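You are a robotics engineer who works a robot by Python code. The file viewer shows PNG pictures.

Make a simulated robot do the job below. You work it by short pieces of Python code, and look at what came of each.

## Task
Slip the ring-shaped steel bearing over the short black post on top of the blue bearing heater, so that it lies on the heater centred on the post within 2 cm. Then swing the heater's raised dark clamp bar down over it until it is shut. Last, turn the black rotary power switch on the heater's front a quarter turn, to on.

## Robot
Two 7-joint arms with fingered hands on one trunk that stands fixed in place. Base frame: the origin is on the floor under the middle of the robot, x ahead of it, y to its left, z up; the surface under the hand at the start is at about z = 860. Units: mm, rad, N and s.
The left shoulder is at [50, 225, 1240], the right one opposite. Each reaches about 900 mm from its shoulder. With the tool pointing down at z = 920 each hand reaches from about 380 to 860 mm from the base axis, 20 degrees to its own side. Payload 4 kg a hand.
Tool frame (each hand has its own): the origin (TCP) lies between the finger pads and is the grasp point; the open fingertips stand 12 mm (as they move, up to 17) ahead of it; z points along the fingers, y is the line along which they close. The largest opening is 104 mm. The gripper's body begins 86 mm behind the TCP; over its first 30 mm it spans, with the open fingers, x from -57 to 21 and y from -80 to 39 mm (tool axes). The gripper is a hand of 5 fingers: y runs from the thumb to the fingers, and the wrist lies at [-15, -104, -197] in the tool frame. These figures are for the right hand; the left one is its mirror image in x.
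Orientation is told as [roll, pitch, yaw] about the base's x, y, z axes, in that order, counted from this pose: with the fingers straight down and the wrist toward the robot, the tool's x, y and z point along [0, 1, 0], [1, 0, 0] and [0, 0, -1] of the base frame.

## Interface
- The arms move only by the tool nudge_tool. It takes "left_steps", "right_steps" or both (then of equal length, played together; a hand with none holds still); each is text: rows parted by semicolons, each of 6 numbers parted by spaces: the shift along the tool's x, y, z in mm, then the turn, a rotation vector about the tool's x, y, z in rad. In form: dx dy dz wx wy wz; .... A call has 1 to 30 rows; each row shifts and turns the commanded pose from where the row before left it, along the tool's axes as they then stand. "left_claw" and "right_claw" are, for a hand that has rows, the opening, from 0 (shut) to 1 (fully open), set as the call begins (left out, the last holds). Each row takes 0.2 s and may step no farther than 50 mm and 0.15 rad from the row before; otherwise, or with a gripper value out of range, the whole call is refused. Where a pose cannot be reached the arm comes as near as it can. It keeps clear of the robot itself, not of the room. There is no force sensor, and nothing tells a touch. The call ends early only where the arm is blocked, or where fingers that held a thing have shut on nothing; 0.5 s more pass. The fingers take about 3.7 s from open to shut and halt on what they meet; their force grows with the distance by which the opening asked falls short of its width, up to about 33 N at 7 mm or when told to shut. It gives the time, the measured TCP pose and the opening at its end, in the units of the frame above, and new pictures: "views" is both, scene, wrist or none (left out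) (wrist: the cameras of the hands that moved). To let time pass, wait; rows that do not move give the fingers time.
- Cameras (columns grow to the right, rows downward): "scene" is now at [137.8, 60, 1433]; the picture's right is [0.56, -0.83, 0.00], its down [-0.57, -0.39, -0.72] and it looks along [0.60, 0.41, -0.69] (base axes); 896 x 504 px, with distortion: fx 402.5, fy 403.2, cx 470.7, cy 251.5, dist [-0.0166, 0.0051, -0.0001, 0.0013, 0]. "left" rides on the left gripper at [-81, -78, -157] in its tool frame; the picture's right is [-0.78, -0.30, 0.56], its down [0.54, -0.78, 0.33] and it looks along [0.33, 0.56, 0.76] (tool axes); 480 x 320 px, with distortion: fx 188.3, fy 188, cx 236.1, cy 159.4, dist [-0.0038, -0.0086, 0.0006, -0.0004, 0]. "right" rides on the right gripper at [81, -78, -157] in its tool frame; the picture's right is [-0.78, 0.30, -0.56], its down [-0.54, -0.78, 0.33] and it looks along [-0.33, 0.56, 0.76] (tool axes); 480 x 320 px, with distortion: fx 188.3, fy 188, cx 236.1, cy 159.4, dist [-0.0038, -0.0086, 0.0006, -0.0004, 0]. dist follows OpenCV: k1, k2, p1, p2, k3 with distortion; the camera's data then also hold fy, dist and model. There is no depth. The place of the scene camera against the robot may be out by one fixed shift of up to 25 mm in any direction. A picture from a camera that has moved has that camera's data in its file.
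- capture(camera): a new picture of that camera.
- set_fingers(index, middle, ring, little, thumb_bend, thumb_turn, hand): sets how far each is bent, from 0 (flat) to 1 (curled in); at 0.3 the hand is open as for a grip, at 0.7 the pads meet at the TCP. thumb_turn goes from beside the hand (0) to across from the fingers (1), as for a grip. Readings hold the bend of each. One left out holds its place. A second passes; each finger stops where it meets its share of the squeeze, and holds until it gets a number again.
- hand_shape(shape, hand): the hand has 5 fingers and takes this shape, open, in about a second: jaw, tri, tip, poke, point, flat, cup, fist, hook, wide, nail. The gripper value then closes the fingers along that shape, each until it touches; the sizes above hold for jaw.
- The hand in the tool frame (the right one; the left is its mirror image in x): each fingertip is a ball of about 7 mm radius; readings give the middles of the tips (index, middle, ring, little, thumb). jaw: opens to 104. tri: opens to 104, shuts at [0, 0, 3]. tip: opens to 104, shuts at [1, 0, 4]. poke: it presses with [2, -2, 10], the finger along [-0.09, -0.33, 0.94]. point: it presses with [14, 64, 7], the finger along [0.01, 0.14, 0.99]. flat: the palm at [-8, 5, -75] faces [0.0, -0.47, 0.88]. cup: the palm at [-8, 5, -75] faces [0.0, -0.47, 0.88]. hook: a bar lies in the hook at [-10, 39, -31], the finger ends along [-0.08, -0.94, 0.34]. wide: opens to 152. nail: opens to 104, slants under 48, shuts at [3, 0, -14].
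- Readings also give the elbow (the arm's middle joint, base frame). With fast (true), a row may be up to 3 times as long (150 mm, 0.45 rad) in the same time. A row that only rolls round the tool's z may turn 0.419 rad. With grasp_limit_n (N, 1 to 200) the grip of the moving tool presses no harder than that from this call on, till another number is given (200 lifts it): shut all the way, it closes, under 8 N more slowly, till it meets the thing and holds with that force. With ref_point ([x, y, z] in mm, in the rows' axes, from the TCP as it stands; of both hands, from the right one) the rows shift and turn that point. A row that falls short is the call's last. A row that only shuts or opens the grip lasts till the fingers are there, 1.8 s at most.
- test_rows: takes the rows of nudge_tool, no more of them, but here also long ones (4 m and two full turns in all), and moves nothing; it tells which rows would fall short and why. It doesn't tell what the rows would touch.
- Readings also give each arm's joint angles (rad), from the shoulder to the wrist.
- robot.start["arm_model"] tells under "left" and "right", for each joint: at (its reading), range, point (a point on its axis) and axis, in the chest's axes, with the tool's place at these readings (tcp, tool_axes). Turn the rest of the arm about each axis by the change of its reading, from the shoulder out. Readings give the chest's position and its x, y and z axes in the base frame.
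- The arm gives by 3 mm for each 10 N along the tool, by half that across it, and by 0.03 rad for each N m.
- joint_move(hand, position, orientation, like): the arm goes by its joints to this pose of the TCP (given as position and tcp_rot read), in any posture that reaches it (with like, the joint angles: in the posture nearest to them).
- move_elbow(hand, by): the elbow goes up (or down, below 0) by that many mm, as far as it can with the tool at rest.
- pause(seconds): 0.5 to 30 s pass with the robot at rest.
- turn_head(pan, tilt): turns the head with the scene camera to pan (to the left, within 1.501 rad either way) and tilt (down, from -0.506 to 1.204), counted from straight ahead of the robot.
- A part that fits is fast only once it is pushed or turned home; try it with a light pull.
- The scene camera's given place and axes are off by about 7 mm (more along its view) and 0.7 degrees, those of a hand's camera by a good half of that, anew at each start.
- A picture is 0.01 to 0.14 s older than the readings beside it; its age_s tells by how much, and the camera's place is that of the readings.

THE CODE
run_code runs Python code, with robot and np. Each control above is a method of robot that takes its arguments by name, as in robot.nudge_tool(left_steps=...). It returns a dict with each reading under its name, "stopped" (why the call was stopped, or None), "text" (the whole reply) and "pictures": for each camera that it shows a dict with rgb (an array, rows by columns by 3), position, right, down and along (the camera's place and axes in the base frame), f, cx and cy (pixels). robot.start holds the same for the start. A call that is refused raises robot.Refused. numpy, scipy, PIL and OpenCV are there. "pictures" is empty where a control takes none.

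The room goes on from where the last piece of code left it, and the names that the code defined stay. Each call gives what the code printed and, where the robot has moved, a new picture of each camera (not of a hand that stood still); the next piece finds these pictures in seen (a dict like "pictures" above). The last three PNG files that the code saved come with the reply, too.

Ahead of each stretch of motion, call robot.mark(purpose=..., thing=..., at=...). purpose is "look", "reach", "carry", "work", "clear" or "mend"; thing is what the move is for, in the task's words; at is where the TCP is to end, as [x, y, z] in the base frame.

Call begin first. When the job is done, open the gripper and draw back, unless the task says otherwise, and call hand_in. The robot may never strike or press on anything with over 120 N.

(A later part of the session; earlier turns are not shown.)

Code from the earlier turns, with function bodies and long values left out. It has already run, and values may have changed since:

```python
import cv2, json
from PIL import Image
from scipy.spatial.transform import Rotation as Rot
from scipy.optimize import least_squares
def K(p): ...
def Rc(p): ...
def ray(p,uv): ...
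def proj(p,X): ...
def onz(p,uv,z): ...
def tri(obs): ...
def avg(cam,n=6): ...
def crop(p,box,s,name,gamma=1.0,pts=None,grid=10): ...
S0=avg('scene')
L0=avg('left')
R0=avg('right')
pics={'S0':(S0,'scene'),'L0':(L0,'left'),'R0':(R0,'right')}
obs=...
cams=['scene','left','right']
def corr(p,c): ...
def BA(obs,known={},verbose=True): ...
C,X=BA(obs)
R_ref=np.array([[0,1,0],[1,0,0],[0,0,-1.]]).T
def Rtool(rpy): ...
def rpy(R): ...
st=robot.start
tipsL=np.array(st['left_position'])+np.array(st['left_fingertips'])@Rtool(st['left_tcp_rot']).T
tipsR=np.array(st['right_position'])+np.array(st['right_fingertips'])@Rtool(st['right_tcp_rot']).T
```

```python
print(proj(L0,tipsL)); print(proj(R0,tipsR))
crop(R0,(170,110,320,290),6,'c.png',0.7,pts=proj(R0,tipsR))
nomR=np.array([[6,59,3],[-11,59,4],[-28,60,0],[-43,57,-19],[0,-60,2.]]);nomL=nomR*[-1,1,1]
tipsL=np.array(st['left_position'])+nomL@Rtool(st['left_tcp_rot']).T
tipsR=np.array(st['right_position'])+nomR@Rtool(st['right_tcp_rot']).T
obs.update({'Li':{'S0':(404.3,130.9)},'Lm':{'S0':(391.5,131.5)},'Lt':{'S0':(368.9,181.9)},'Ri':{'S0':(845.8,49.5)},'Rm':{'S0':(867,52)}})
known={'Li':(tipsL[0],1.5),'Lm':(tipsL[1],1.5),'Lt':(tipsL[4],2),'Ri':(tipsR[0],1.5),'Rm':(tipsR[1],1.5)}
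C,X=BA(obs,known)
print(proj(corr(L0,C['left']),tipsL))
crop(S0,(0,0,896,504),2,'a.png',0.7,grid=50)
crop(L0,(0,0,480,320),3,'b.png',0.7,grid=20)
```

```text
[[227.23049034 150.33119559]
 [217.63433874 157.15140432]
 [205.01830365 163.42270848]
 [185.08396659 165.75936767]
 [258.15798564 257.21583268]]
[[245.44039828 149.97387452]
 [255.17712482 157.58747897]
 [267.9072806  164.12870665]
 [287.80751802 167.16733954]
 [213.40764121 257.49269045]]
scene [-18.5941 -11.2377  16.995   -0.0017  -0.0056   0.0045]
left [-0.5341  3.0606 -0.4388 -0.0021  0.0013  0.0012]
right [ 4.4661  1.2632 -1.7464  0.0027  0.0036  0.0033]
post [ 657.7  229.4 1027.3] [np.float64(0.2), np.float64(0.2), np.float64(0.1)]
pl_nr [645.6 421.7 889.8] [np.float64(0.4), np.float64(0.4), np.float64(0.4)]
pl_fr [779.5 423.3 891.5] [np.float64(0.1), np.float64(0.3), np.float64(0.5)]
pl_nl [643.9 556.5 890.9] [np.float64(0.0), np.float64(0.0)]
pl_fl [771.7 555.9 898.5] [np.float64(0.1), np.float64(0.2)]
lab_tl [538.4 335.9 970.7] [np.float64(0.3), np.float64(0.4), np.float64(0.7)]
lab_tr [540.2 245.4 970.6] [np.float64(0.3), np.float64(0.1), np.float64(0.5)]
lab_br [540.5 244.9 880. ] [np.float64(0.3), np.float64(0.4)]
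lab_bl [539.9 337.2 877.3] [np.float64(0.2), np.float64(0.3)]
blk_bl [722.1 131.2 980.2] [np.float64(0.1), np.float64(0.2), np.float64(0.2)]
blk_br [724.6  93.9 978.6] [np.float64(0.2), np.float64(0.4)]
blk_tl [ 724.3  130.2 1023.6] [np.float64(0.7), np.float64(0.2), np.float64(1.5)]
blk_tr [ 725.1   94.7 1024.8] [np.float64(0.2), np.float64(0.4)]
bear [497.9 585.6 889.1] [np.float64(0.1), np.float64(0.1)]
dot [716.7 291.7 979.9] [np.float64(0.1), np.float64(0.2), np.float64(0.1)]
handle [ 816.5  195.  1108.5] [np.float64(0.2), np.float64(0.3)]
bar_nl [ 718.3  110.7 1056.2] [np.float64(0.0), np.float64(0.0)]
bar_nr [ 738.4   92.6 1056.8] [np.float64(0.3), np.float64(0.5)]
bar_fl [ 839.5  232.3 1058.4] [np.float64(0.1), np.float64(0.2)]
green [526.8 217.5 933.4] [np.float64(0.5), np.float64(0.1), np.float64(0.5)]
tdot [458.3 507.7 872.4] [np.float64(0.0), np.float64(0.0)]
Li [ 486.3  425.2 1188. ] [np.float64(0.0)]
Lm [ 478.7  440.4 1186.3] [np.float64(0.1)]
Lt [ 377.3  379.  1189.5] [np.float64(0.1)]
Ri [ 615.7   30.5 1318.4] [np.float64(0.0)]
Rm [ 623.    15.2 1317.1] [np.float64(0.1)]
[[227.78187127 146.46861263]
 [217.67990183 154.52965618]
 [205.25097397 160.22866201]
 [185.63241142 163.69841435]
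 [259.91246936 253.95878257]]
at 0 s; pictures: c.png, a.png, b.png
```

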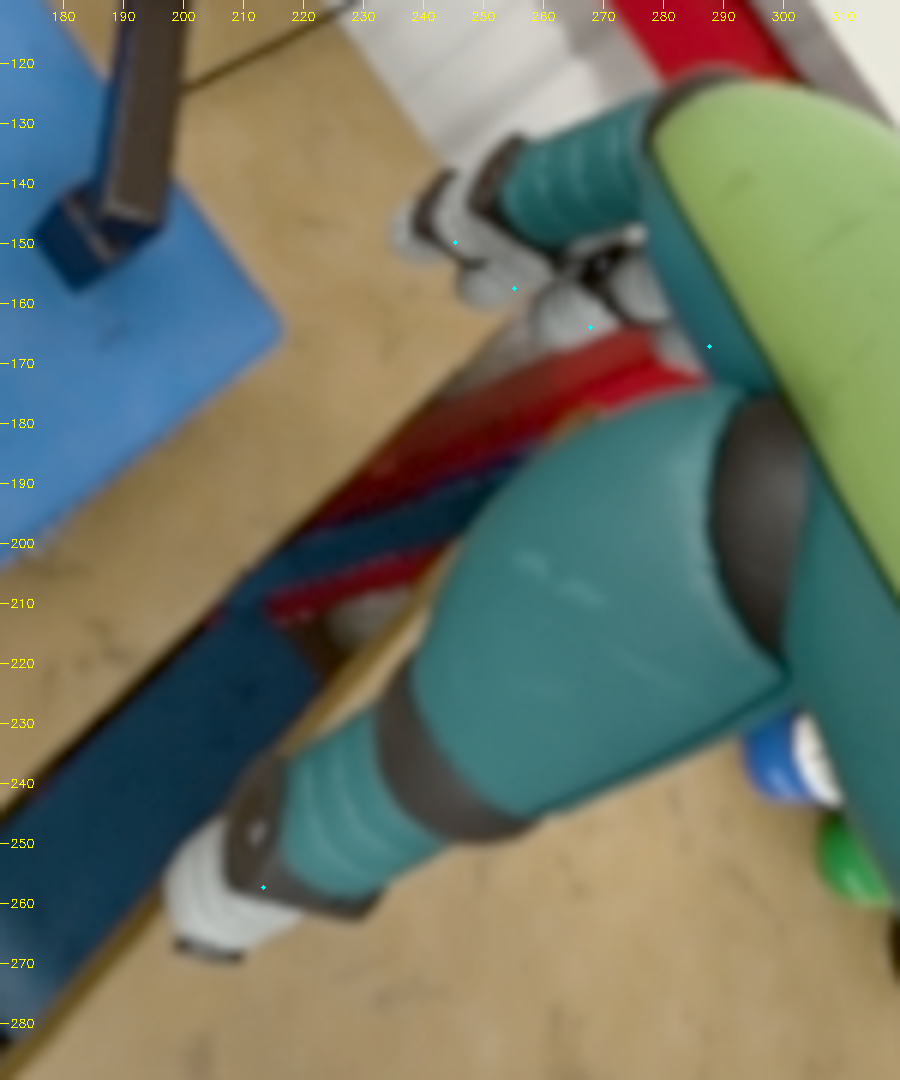

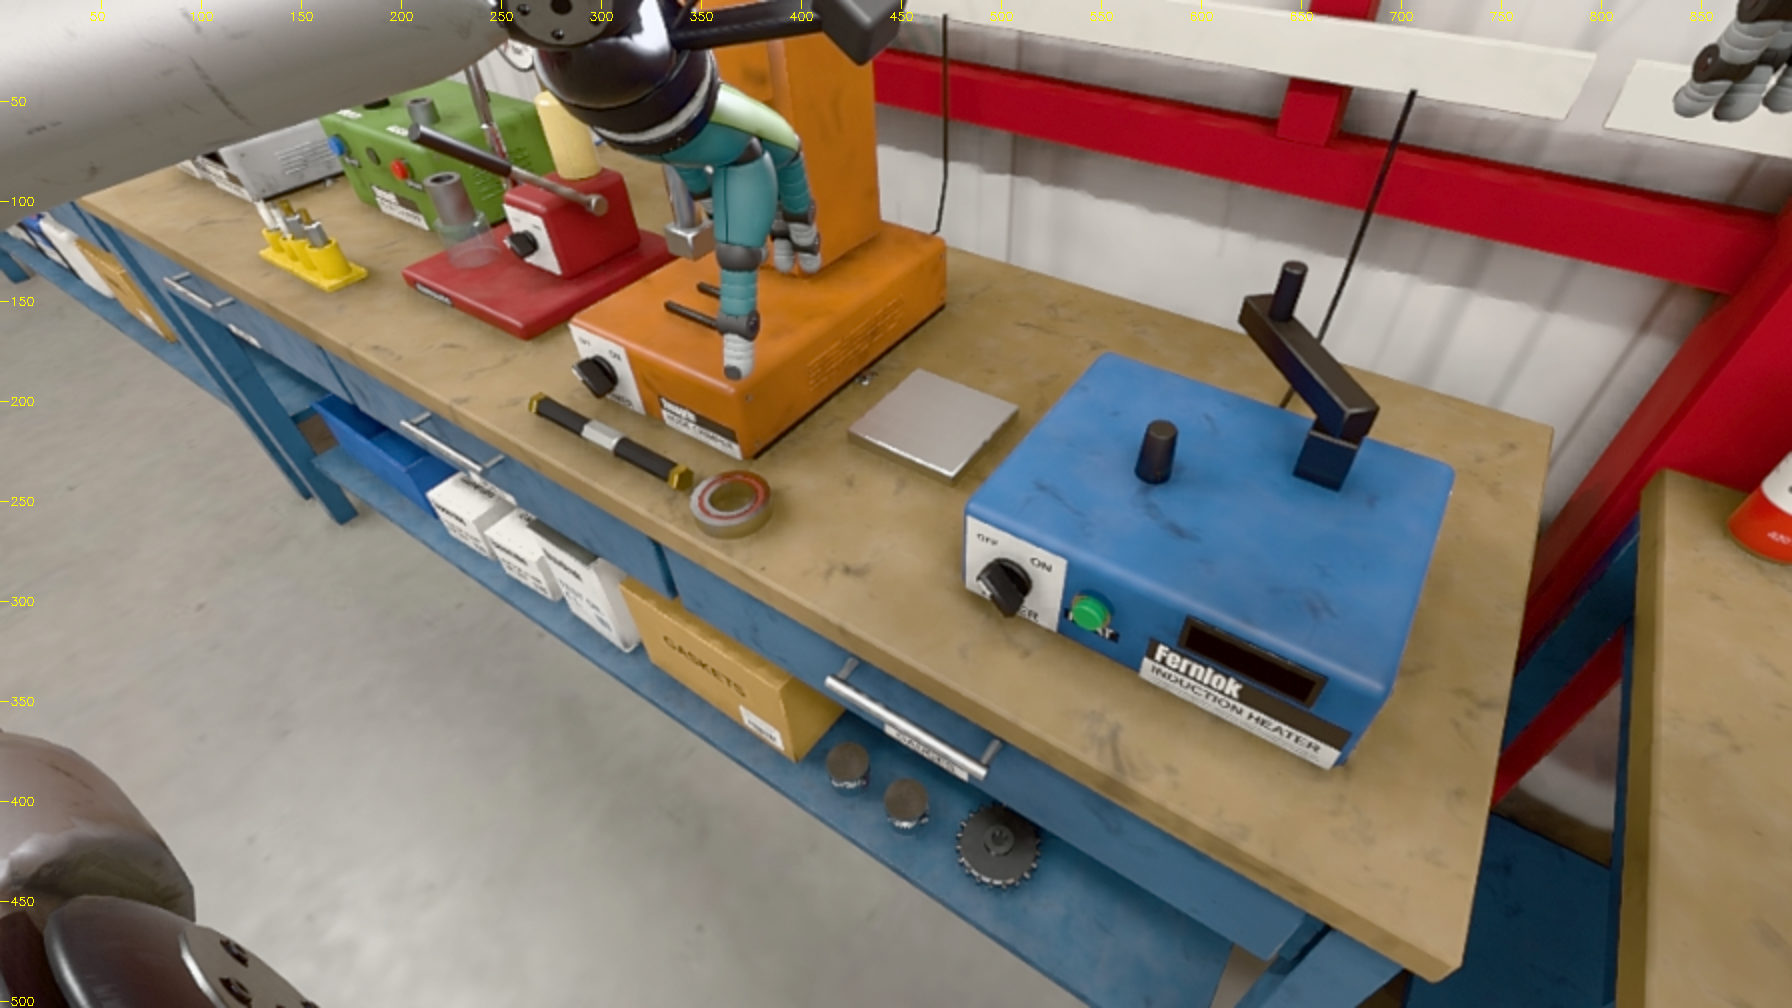

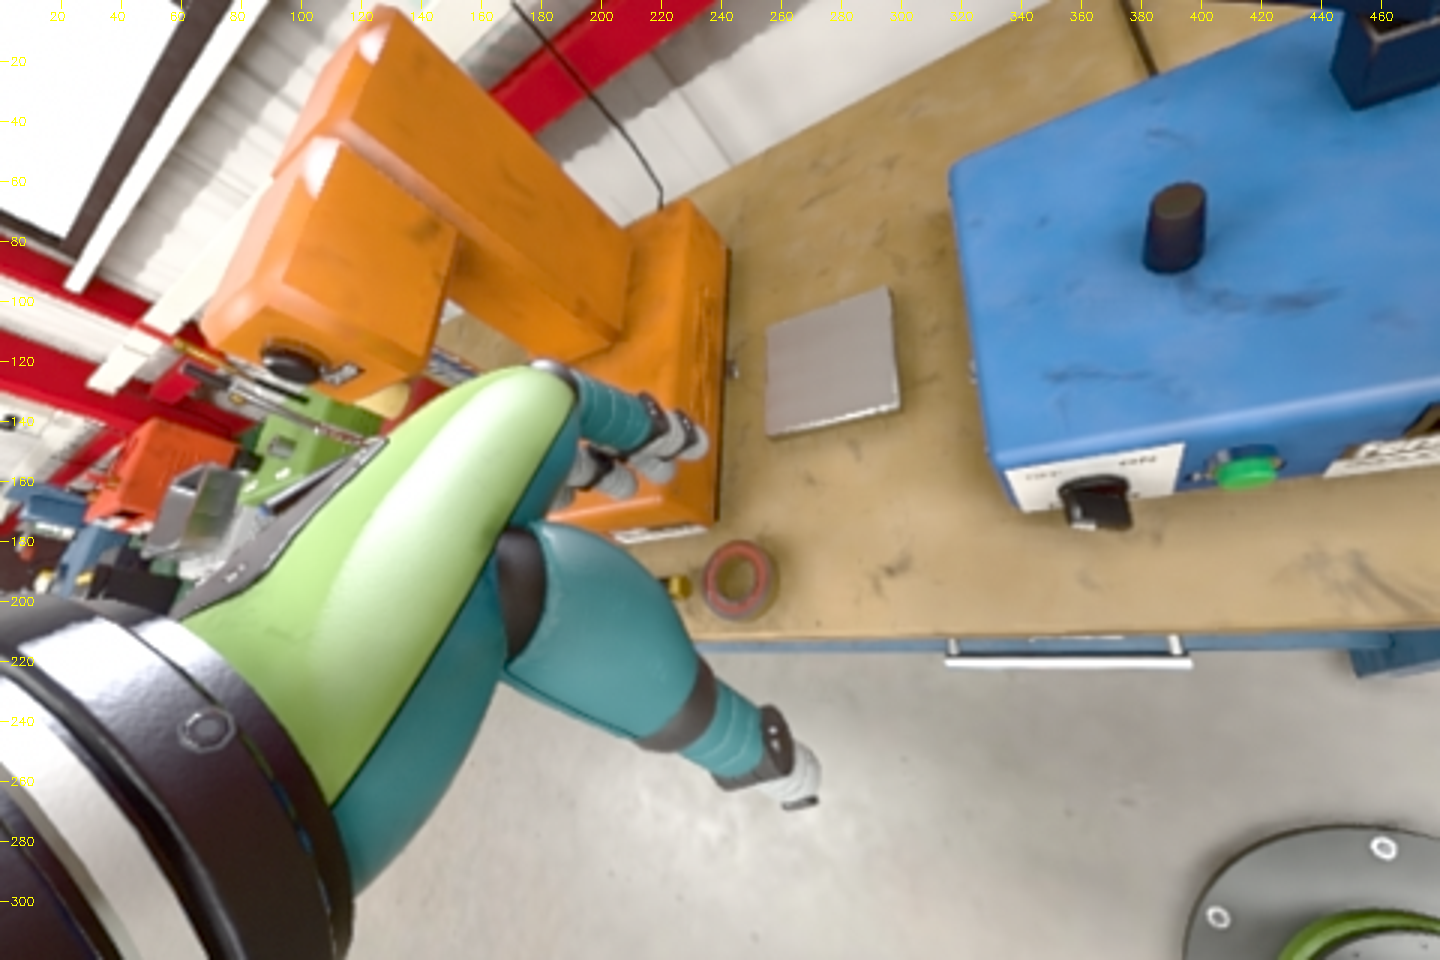

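```python
crop(S0,(190,0,400,150),6,'a.png',0.7)
crop(L0,(40,80,170,200),9,'b.png',0.8)
crop(R0,(0,0,170,100),7,'c.png',0.7)
```

```text
at 0 s; pictures: a.png, b.png, c.png
```

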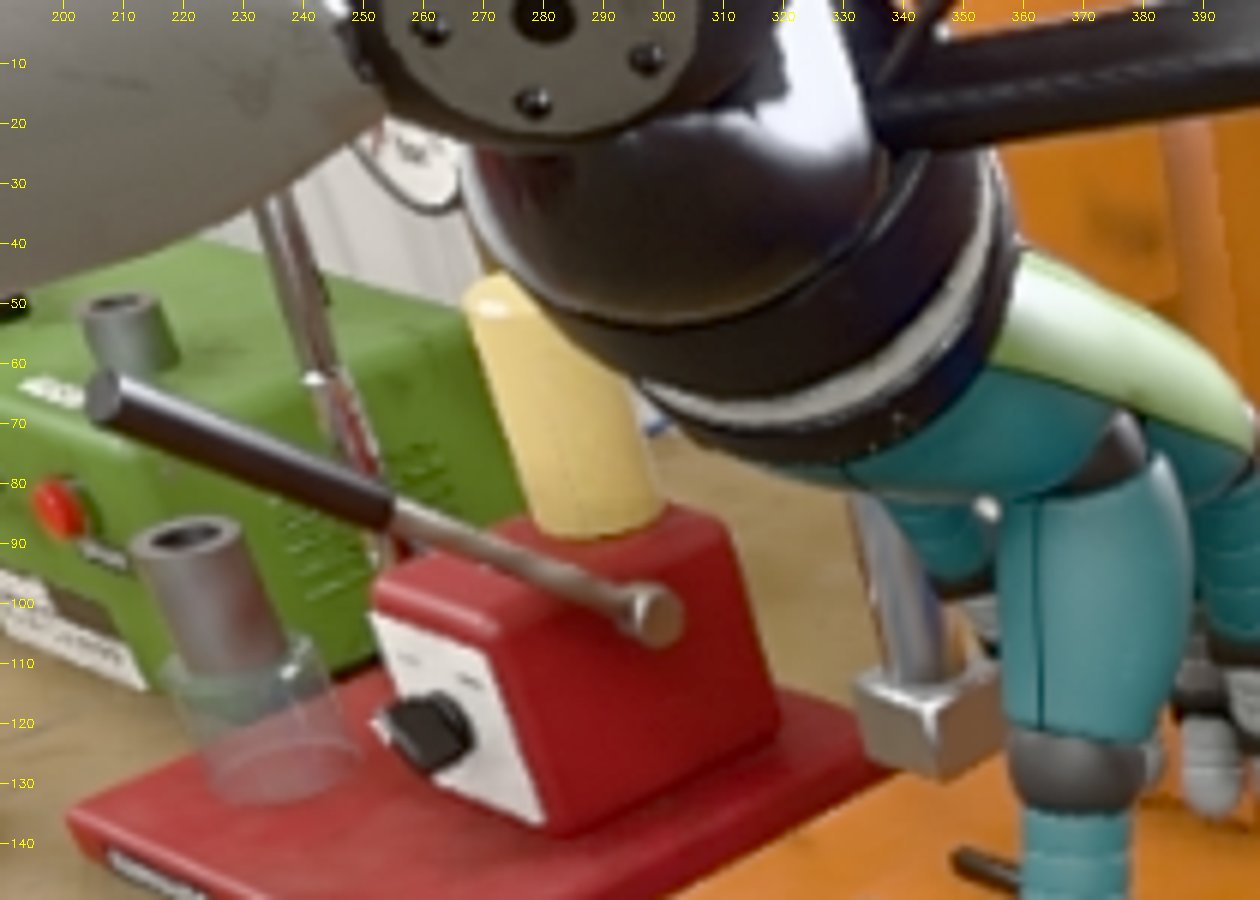

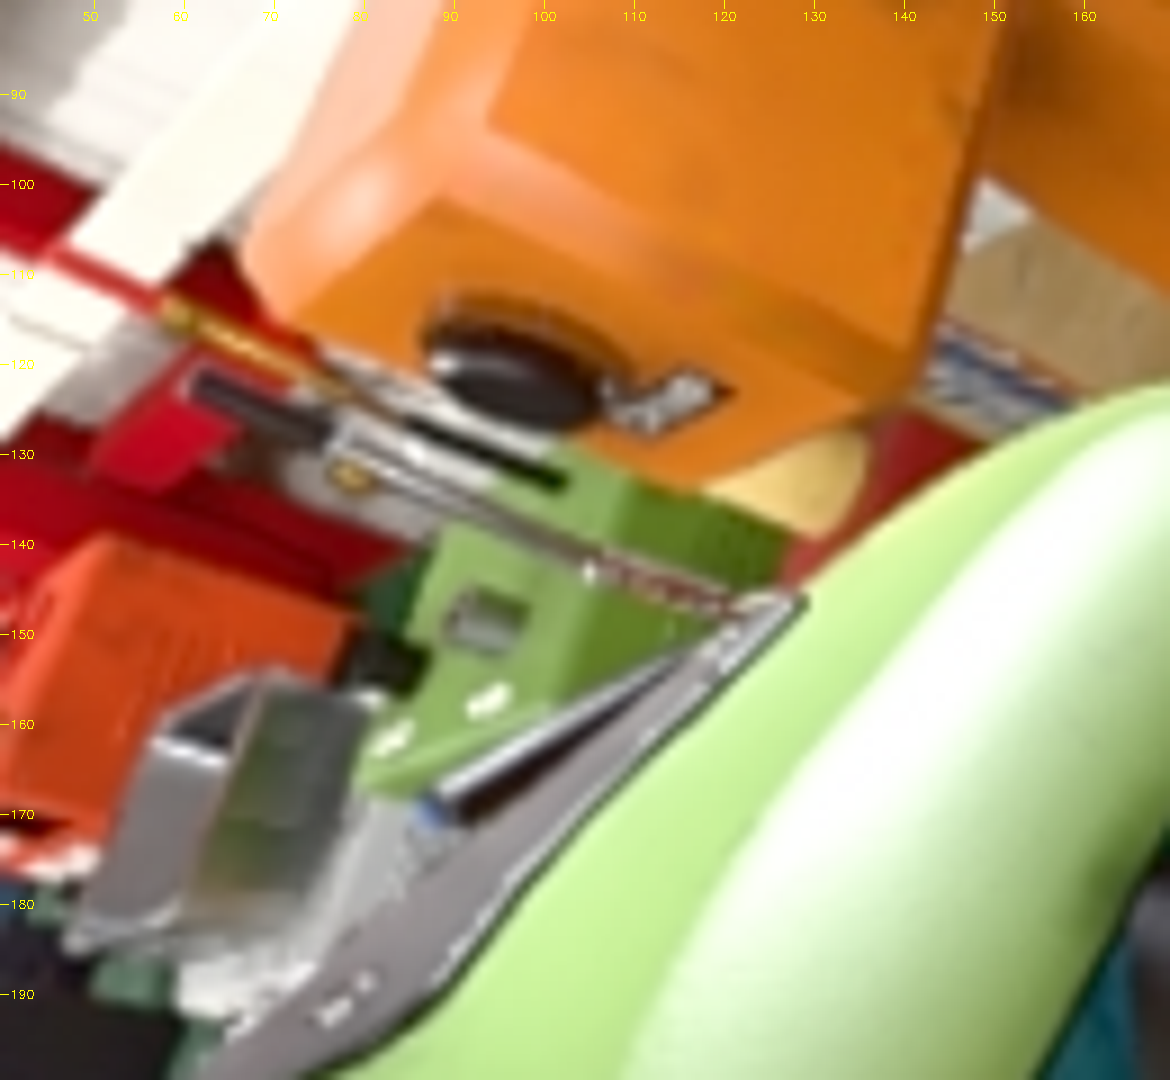

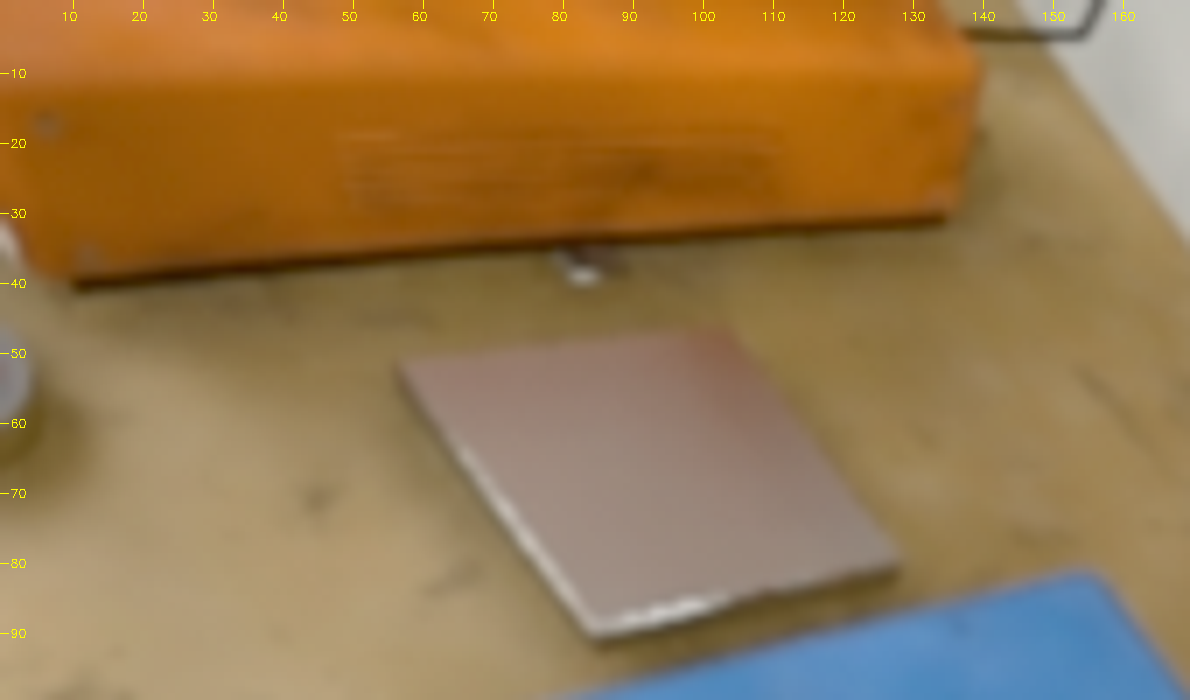

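```python
obs['pl_nl']['R0']=(56,51); obs['pl_fl']['R0']=(103.8,45.8)
obs['stain']={'S0':(424.2,240),'L0':(296,189.7),'R0':(44.8,70.8)}
obs['ocorner']={'S0':(376.5,229),'L0':(239,173),'R0':(10,41)}
C,X=BA(obs,known,False)
for n in ['bear','post','stain','tdot','ocorner','dot','handle']: print(n,X[n].round(1))
Sc,Lc,Rcc=corr(S0,C['scene']),corr(L0,C['left']),corr(R0,C['right'])
print('lever',tri([(Sc,(207,66)),(Lc,(88,169))]))
print('hose end',tri([(Sc,(342,239)),(Lc,(227.5,195.5))]))
print('orange front corner',tri([(Sc,(370.5,229.3)),(Lc,(235,176))]))
zt=X['stain'][2]
print('edge',onz(Sc,(374,284),zt),onz(Sc,(722,484),zt))
zb=X['bear'][2]
print([np.linalg.norm(onz(Sc,uv,zb)-X['bear']).round(1) for uv in [(344.3,251),(384.6,246),(366,234.6),(362,262.8),(354,250),(375.7,247.5)]])
AM=robot.start['arm_model'];CH=np.array([0,0,1240.])
def fk(h,q,full=False):
    m=AM[h];R=np.eye(3);t=np.zeros(3);pts=[]
    for i in range(7):
        a=np.array(m['axis'][i]);a=a/np.linalg.norm(a);p=np.array(m['point'][i])
        pts.append(R@p+t+CH)
        Ri=cv2.Rodrigues(a*(q[i]-m['at'][i]))[0]
        t=R@(p-Ri@p)+t;R=R@Ri
    u,s,vt=np.linalg.svd(np.array(m['tool_axes']).T)
    out=(R@np.array(m['tcp'])+t+CH,R@u@vt)
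    return out+(np.array(pts),) if full else out
def ik(h,p,R,q0,w=0.5):
    rg=np.array(AM[h]['range'])
    def f(q):
        pp,RR=fk(h,q);return np.r_[pp-p,300*Rot.from_matrix(RR@R.T).as_rotvec(),w*(q-q0)]
    s=least_squares(f,np.clip(q0,rg[:,0]+.031,rg[:,1]-.031),bounds=(rg[:,0]+.03,rg[:,1]-.03))
    return s.x,np.linalg.norm(s.fun[:6])
print(fk('left',st['left_joint angles']))
cmd={'left':(np.array(st['left_position']),Rtool(st['left_tcp_rot']))}
def rows_from(poses,start):
    p,R=start;rows=[]
    for p2,R2 in poses:
        rows.append(np.r_[R.T@(p2-p),Rot.from_matrix(R.T@R2).as_rotvec()]);p,R=p2,R2
    return '; '.join(' '.join('%.5f'%v for v in r) for r in rows)
def ease(n,a=0.25):
    t=(np.arange(n)+.5)/n; v=np.minimum(1,np.minimum(t,1-t)/a); return np.cumsum(v)/v.sum()
def path(start,end,n,via=[]):
    from scipy.special import comb
    P=np.array([start[0]]+list(via)+[end[0]],float);k=len(P)-1
    T=np.linspace(0,1,400);B=sum(comb(k,i)*((1-T)**(k-i)*T**i)[:,None]*P[i] for i in range(k+1))
    L=np.r_[0,np.cumsum(np.linalg.norm(np.diff(B,axis=0),axis=1))];L=L/L[-1] if L[-1]>1e-6 else T
    w=Rot.from_matrix(start[1].T@end[1]).as_rotvec()
    return [(np.array([np.interp(s,L,B[:,j]) for j in range(3)]),start[1]@Rot.from_rotvec(w*s).as_matrix()) for s in ease(n)]
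def go(poses,h='left',**kw):
    global last
    r=robot.nudge_tool(**{h+'_steps':rows_from(poses,cmd[h])},**kw);cmd[h]=poses[-1];last=r
    print('stopped',r['stopped'],'t',r['t']);print('cmd',cmd[h][0].round(1),rpy(cmd[h][1]).round(3))
    for k in ['position','tcp_rot','gripper_width','bend','fingertips','joint angles','elbow']: print(k,r[h+'_'+k])
    return r
def test(poses,h='left'):
    print(robot.test_rows(**{h+'_steps':rows_from(poses,cmd[h])})['text'])
def PO(p,r): return (np.array(p,float),Rtool(r))
for yaw in (-0.2,-0.4):
    q=np.array(st['left_joint angles'])
    ps=[PO([498,586,1000],[0,0,yaw]),PO([498,586,880],[0,0,yaw]),PO([498,560,1080],[0,0,yaw]),PO([658,229,1080],[0,0,yaw]),PO([658,229,995],[0,0,yaw])]
    for p,R in ps:
        q,e=ik('left',p,R,q);print(q.round(2),round(e,1),fk('left',q,True)[2][3].round())
    test(ps)
```

```text
bear [499.6 587.6 886.8]
post [ 657.8  229.2 1027.2]
stain [589.2 508.2 880.9]
tdot [459.5 509.  870.5]
ocorner [564.3 619.7 876.7]
dot [716.9 291.5 979.8]
handle [ 816.2  194.7 1108.7]
lever (array([ 552.41510492, 1041.27265905, 1137.59134451]), [3.2, 3.2])
hose end (array([495.38964102, 650.00022832, 884.79330249]), [1.2, 1.2])
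orange front corner (array([560.56035329, 637.34515841, 870.17871032]), [1.2, 1.2])
edge [445.61323301 511.23517722 880.85967244] [445.75362913 -76.24800016 880.85967244]
[np.float64(39.4), np.float64(39.0), np.float64(42.3), np.float64(39.1), np.float64(20.7), np.float64(21.5)]
(array([ 429.48014675,  404.82068811, 1191.7344281 ]), array([[-0.43016545,  0.90274827, -0.0018015 ],
       [ 0.90274942,  0.43016668,  0.00034227],
       [ 0.00108393, -0.00147907, -0.99999832]]))
[ 0.08  1.29  0.12  1.48  1.48 -1.13 -0.36] 0.0 [  78.  562. 1146.]
[ 0.06  1.12  0.03  1.37  1.4  -0.97 -0.48] 0.0 [  78.  540. 1089.]
[ 0.22  1.38  0.09  1.57  1.52 -1.24 -0.22] 0.0 [  83.  569. 1183.]
[ 1.01  0.54 -0.54  1.56  0.76 -1.58  0.29] 0.0 [ 318.  397. 1094.]
[ 0.86  0.56 -0.56  1.56  0.7  -1.42  0.29] 0.0 [ 290.  401. 1055.]
every row is in reach
left fingertips at the last pose, as now bent (base frame): [[713.0, 211.0, 993.0], [718.0, 227.0, 992.0], [722.0, 244.0, 996.0], [722.0, 259.0, 1015.0], [600.0, 240.0, 994.0]]
[ 0.23  1.21  0.09  1.38  1.52 -1.28 -0.63] 0.0 [  97.  553. 1126.]
[ 0.15  1.06  0.04  1.27  1.47 -1.12 -0.78] 0.0 [  96.  531. 1075.]
[ 0.38  1.29  0.04  1.48  1.55 -1.39 -0.48] 0.0 [ 104.  561. 1157.]
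[ 1.01  0.54 -0.5   1.51  0.87 -1.55  0.07] 0.0 [ 318.  398. 1094.]
[ 0.86  0.55 -0.52  1.51  0.82 -1.39  0.04] 0.0 [ 291.  400. 1055.]
every row is in reach
left fingertips at the last pose, as now bent (base frame): [[709.0, 200.0, 993.0], [716.0, 215.0, 992.0], [724.0, 231.0, 996.0], [727.0, 246.0, 1015.0], [603.0, 251.0, 994.0]]
at 0 s; pictures: scene
```

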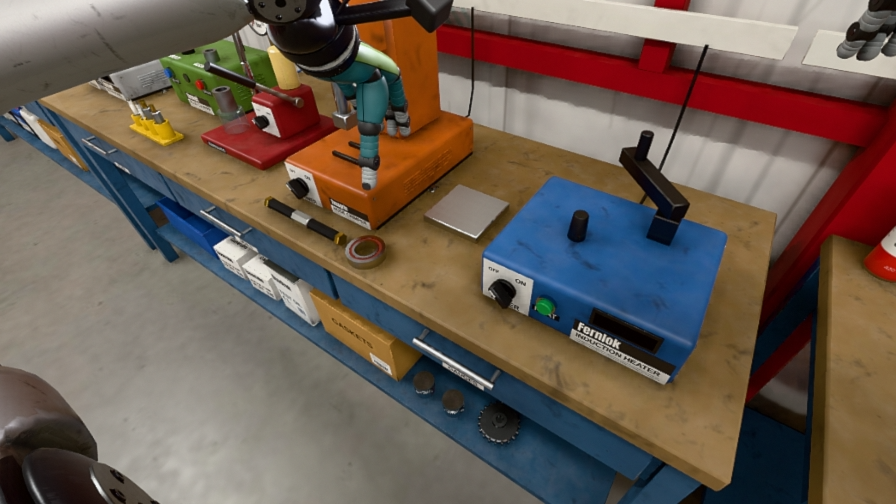

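```python
def RG(yaw,lean): return Rtool([0,0,yaw])@Rot.from_rotvec([0,lean,0]).as_matrix()
Rg=RG(-0.7,0.22); print(Rg.round(2))
pre=(np.array([499,587,878.])-Rg[:,2]*110,Rg)
ps=path(cmd['left'],pre,12,via=[[465,540,1130]])
assert Rg[0,2]>0 and Rg[1,2]>0
test(ps+[(np.array([499,587,878.]),Rg)])
robot.mark(purpose='reach',thing='ring-shaped steel bearing',at=[499,587,878])
r=robot.hand_shape(shape='tri',hand='left');print(r['left_fingertips'],r['left_bend'])
go(ps)
S1=avg('scene');L1=avg('left')
crop(L1,(0,0,480,320),3,'a.png',0.7,grid=20)
```

```text
[[ 0.63  0.76  0.14]
 [ 0.75 -0.64  0.17]
 [ 0.22  0.   -0.98]]
every row is in reach
left fingertips at the last pose, as now bent (base frame): [[540.0, 545.0, 875.0], [551.0, 557.0, 877.0], [562.0, 569.0, 885.0], [567.0, 579.0, 907.0], [454.0, 625.0, 877.0]]
[[-7.3, 57.4, 3.0], [8.8, 59.0, 3.9], [24.6, -6.9, -52.5], [36.8, -9.1, -55.2], [0.8, -58.8, 1.9]] [0.31, 0.3, 0.93, 0.92, 0.3, 0.97]
stopped None t 3.8
cmd [483.5 568.6 985.3] [ 0.22  0.   -0.7 ]
position [483.7, 567.4, 985.9]
tcp_rot [0.219, -0.002, -0.705]
gripper_width 102.2
bend [0.31, 0.3, 0.95, 0.96, 0.3, 0.97]
fingertips [[-9.1, 58.0, 3.2], [8.8, 59.0, 3.9], [25.0, -6.3, -54.5], [36.8, -8.7, -62.5], [-0.6, -60.1, 1.3]]
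joint angles [0.017, 1.148, 0.29, 1.538, 1.487, -1.264, -0.937]
elbow [73.9, 547.6, 1097.9]
at 4 s; pictures: scene, left, a.png
```

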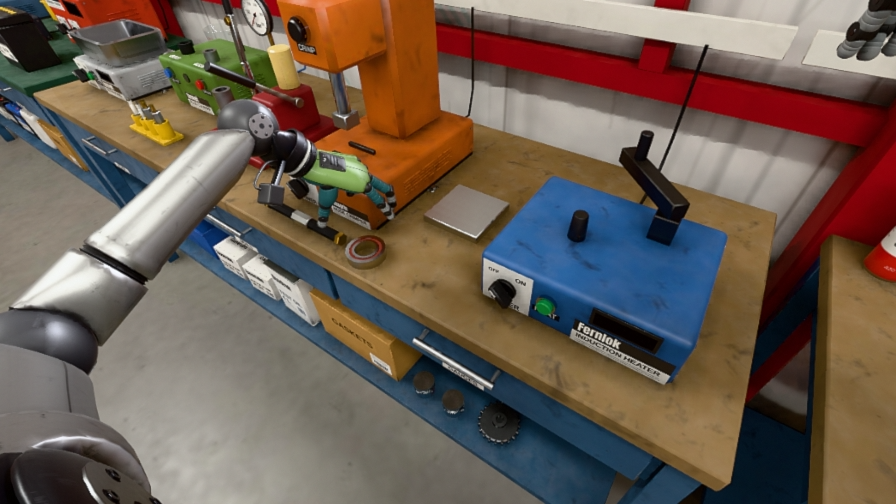

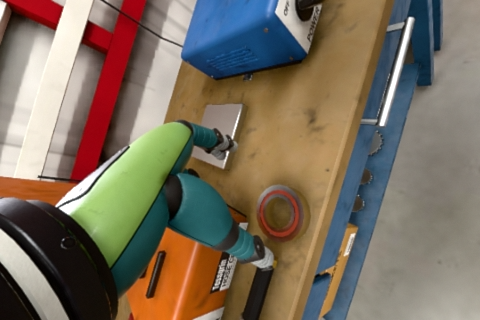

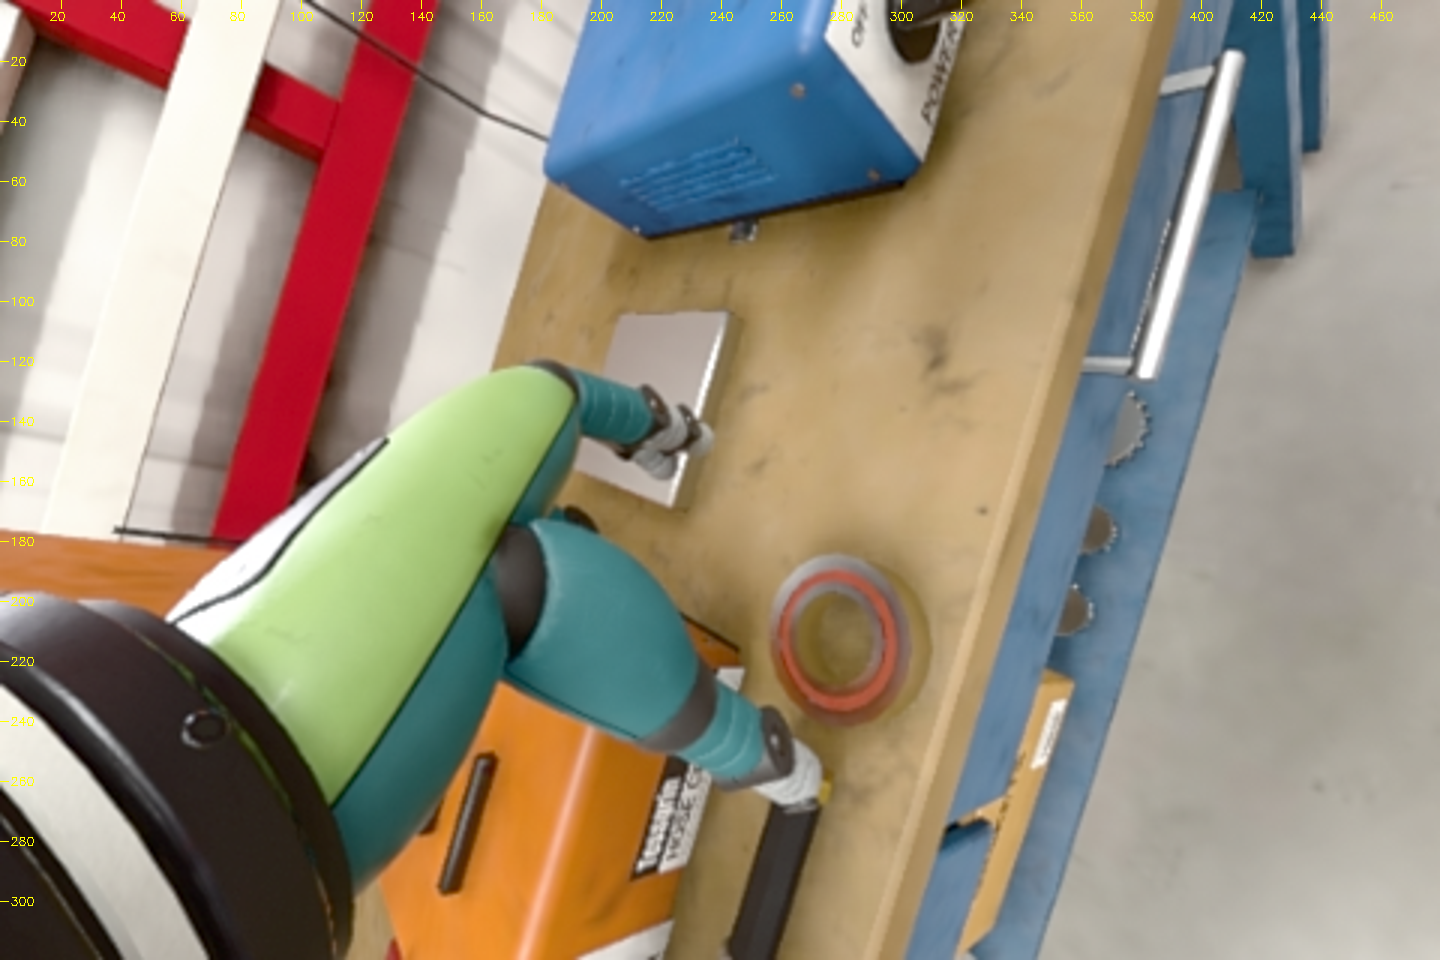

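```python
crop(L1,(195,90,345,250),7,'a.png',0.8)
crop(L1,(235,0,335,90),10,'b.png',0.7)
crop(S1,(300,170,420,280),9,'c.png',0.7)
print(L1['position'], last['left_position']+Rtool(last['left_tcp_rot'])@np.array([-81,-78,-157]))
```

```text
[ 351.6  530.7 1121.2] [ 350.74711211  531.92761367 1121.39627083]
at 4 s; pictures: a.png, b.png, c.png
```

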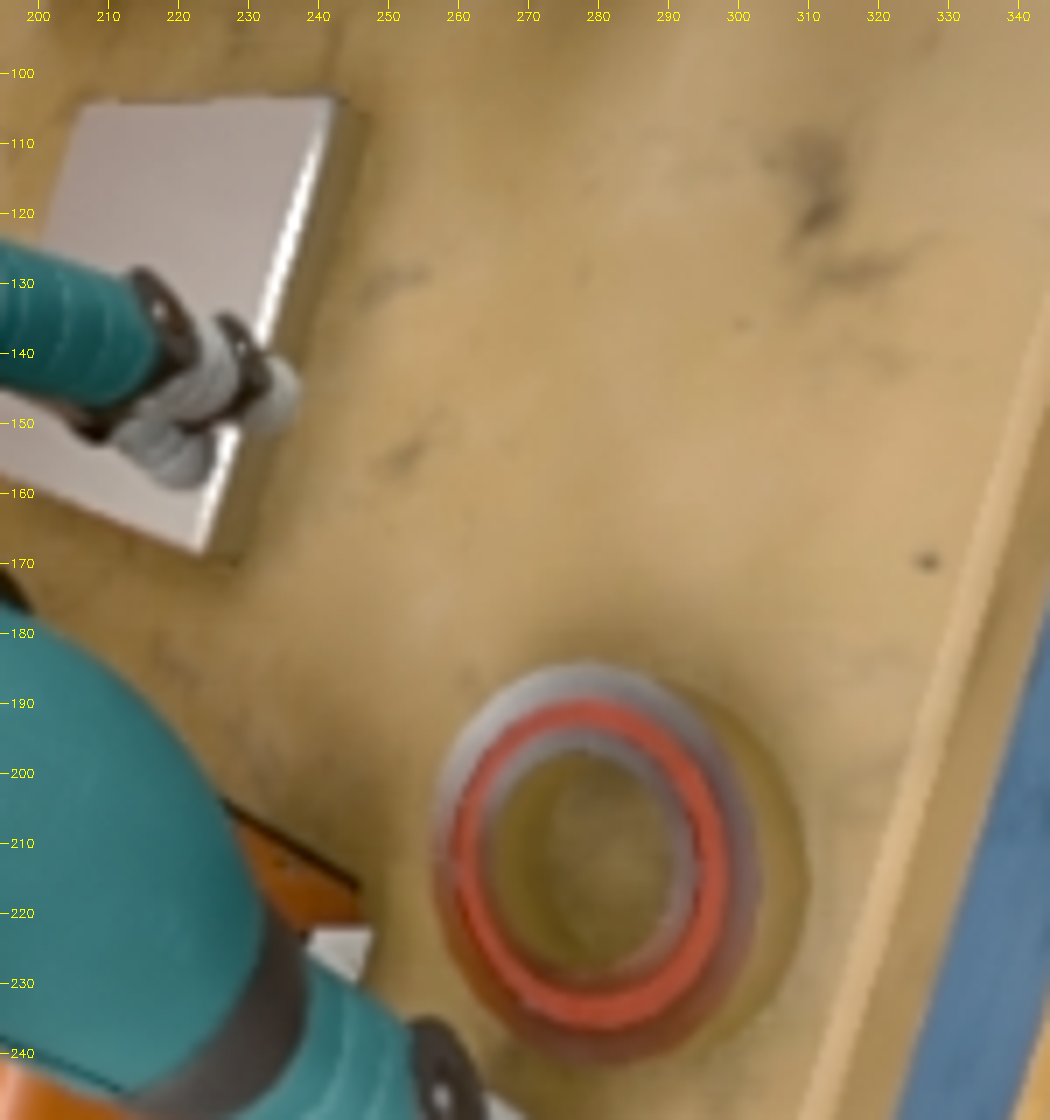

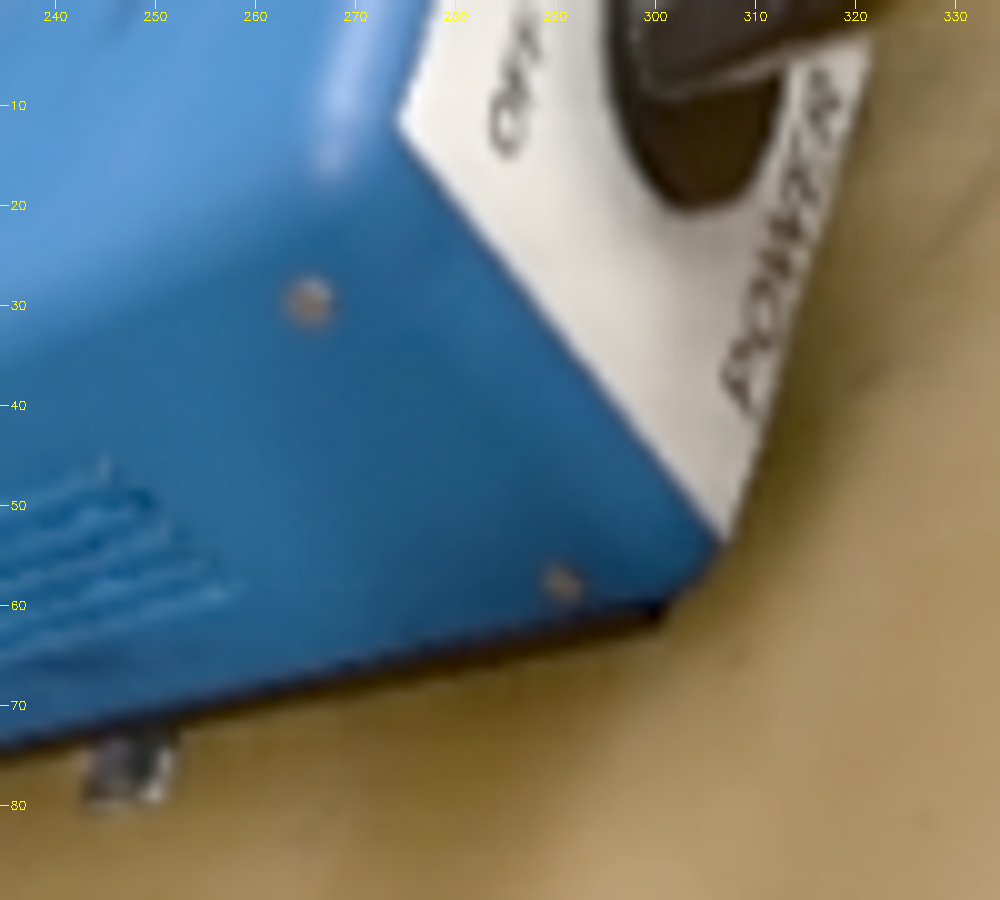

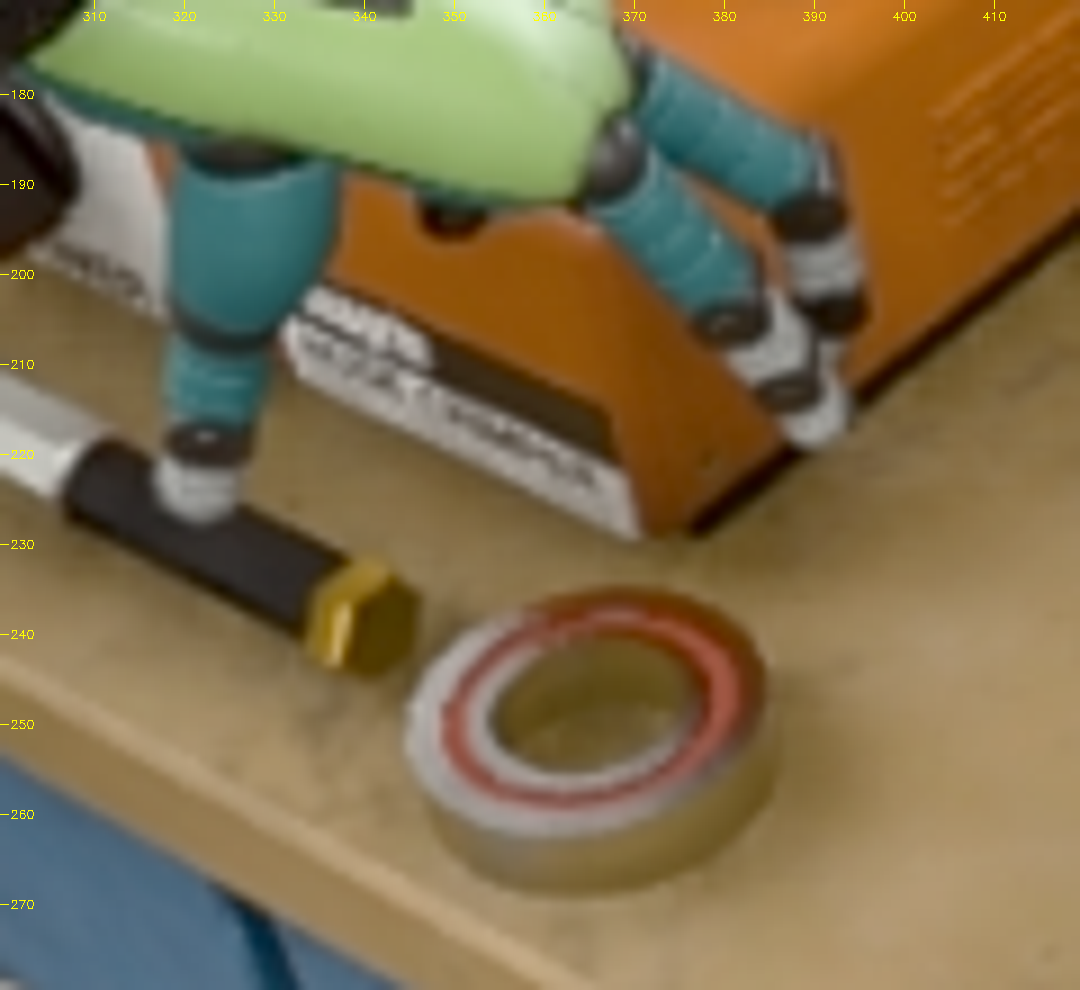

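```python
pics['L1']=(L1,'left')
obs['stain']={'S0':(424.2,240),'L0':(269.3,159),'R0':(44.8,70.8),'L1':(252,155)}
obs['bear']['L1']=(277.6,212.5)
obs['tdot']['L1']=(327,169.8)
obs['pl_nr']['L1']=(242.6,103.2);obs['pl_fr']['L1']=(205.8,104);obs['pl_nl']['L1']=(223.6,168.8)
obs['ocorner']['L1']=(246,216.3)
obs['olab']={'S0':(370.7,229.6),'L0':(235.5,176.2),'L1':(247.9,222.2)}
obs['lab_tl']['L1']=(274.1,12.2);obs['lab_bl']['L1']=(307.2,53.8)
tl=np.array(last['left_position'])+np.array(last['left_fingertips'])@Rtool(last['left_tcp_rot']).T
obs['Li1']={'S0':(389.9,215.3)};obs['Lt1']={'S0':(321.7,223.3)}
known['Li1']=(tl[0],2.5);known['Lt1']=(tl[4],2.5)
for k in ['Li','Lm','Lt','Ri','Rm']: known[k]=(known[k][0],3)
C,X=BA(obs,known)
Sc,Lc,Rcc,L1c=corr(S0,C['scene']),corr(L0,C['left']),corr(R0,C['right']),corr(L1,C['left'])
print(tl[[0,4]])
def circ(c,r,n=24): 
    a=np.arange(n)*2*np.pi/n; return np.array(c)+np.c_[r*np.cos(a),r*np.sin(a),0*a]
b=X['bear'];zt=X['tdot'][2]
pts=np.r_[circ(b,40),circ(b,22),circ([b[0],b[1],zt],40)]
crop(L1,(235,170,325,280),9,'a.png',0.8,pts=proj(L1c,pts))
crop(S1,(300,170,420,280),9,'c.png',0.7,pts=proj(Sc,np.r_[pts,tl]))
```

```text
scene [-18.591  -12.7548  15.6702  -0.0068  -0.0067   0.0039]
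left [-2.1315  1.8058  1.9264 -0.0045  0.0015  0.0018]
right [ 4.5481  0.5907 -0.4233  0.0023  0.0071  0.0025]
post [ 662.7  230.9 1021.3] [np.float64(0.2), np.float64(0.3), np.float64(0.1)]
pl_nr [651.7 426.8 879.3] [np.float64(0.4), np.float64(0.5), np.float64(0.4), np.float64(0.1)]
pl_fr [787.4 428.2 882. ] [np.float64(0.3), np.float64(0.2), np.float64(0.7), np.float64(0.7)]
pl_nl [650.6 565.7 878.6] [np.float64(0.3), np.float64(0.1), np.float64(0.6), np.float64(0.3)]
pl_fl [788.8 569.8 879. ] [np.float64(0.3), np.float64(0.4), np.float64(0.2)]
lab_tl [542.6 339.4 962.3] [np.float64(0.4), np.float64(0.3), np.float64(0.8), np.float64(0.1)]
lab_tr [543.8 247.  963.6] [np.float64(0.2), np.float64(0.1), np.float64(0.5)]
lab_br [543.9 246.5 871.5] [np.float64(0.3), np.float64(0.3)]
lab_bl [542.5 339.9 869.4] [np.float64(0.3), np.float64(0.4), np.float64(0.2)]
blk_bl [728.1 131.3 973.4] [np.float64(0.1), np.float64(0.2), np.float64(0.2)]
blk_br [730.6  93.6 971.8] [np.float64(0.2), np.float64(0.5)]
blk_tl [ 730.2  130.5 1017.7] [np.float64(0.6), np.float64(0.1), np.float64(1.5)]
blk_tr [ 730.8   94.5 1019. ] [np.float64(0.2), np.float64(0.4)]
bear [501.4 593.8 879.1] [np.float64(0.2), np.float64(0.2), np.float64(0.3)]
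dot [723.  294.3 972.3] [np.float64(0.2), np.float64(0.3), np.float64(0.1)]
handle [ 823.9  196.5 1103. ] [np.float64(0.2), np.float64(0.3)]
bar_nl [ 723.7  110.8 1051.1] [np.float64(0.0), np.float64(0.0)]
bar_nr [ 744.1   92.5 1051.6] [np.float64(0.2), np.float64(0.5)]
bar_fl [ 847.9  234.4 1051.5] [np.float64(0.1), np.float64(0.2)]
green [530.1 218.7 925.9] [np.float64(0.5), np.float64(0.2), np.float64(0.5)]
tdot [460.8 514.9 861. ] [np.float64(0.4), np.float64(0.2), np.float64(0.2)]
Li [ 485.5  425.6 1187.3] [np.float64(0.0)]
Lm [ 477.8  440.7 1185.5] [np.float64(0.1)]
Lt [ 376.5  379.4 1189.2] [np.float64(0.0)]
Ri [ 615.7   30.8 1318.4] [np.float64(0.0)]
Rm [ 623.    15.6 1317.1] [np.float64(0.0)]
stain [600.2 522.6 863. ] [np.float64(0.2), np.float64(0.5), np.float64(0.4), np.float64(0.2)]
ocorner [569.6 630.5 863.4] [np.float64(0.2), np.float64(0.4), np.float64(0.1), np.float64(0.1)]
olab [558.2 636.3 867.7] [np.float64(0.1), np.float64(0.7), np.float64(0.2)]
Li1 [522.  524.4 981.2] [np.float64(0.1)]
Lt1 [437.1 606.  983.8] [np.float64(0.1)]
[[522.57541503 523.57185603 980.9154336 ]
 [437.73285933 606.11399103 984.38050096]]
at 4 s; pictures: a.png, c.png
```

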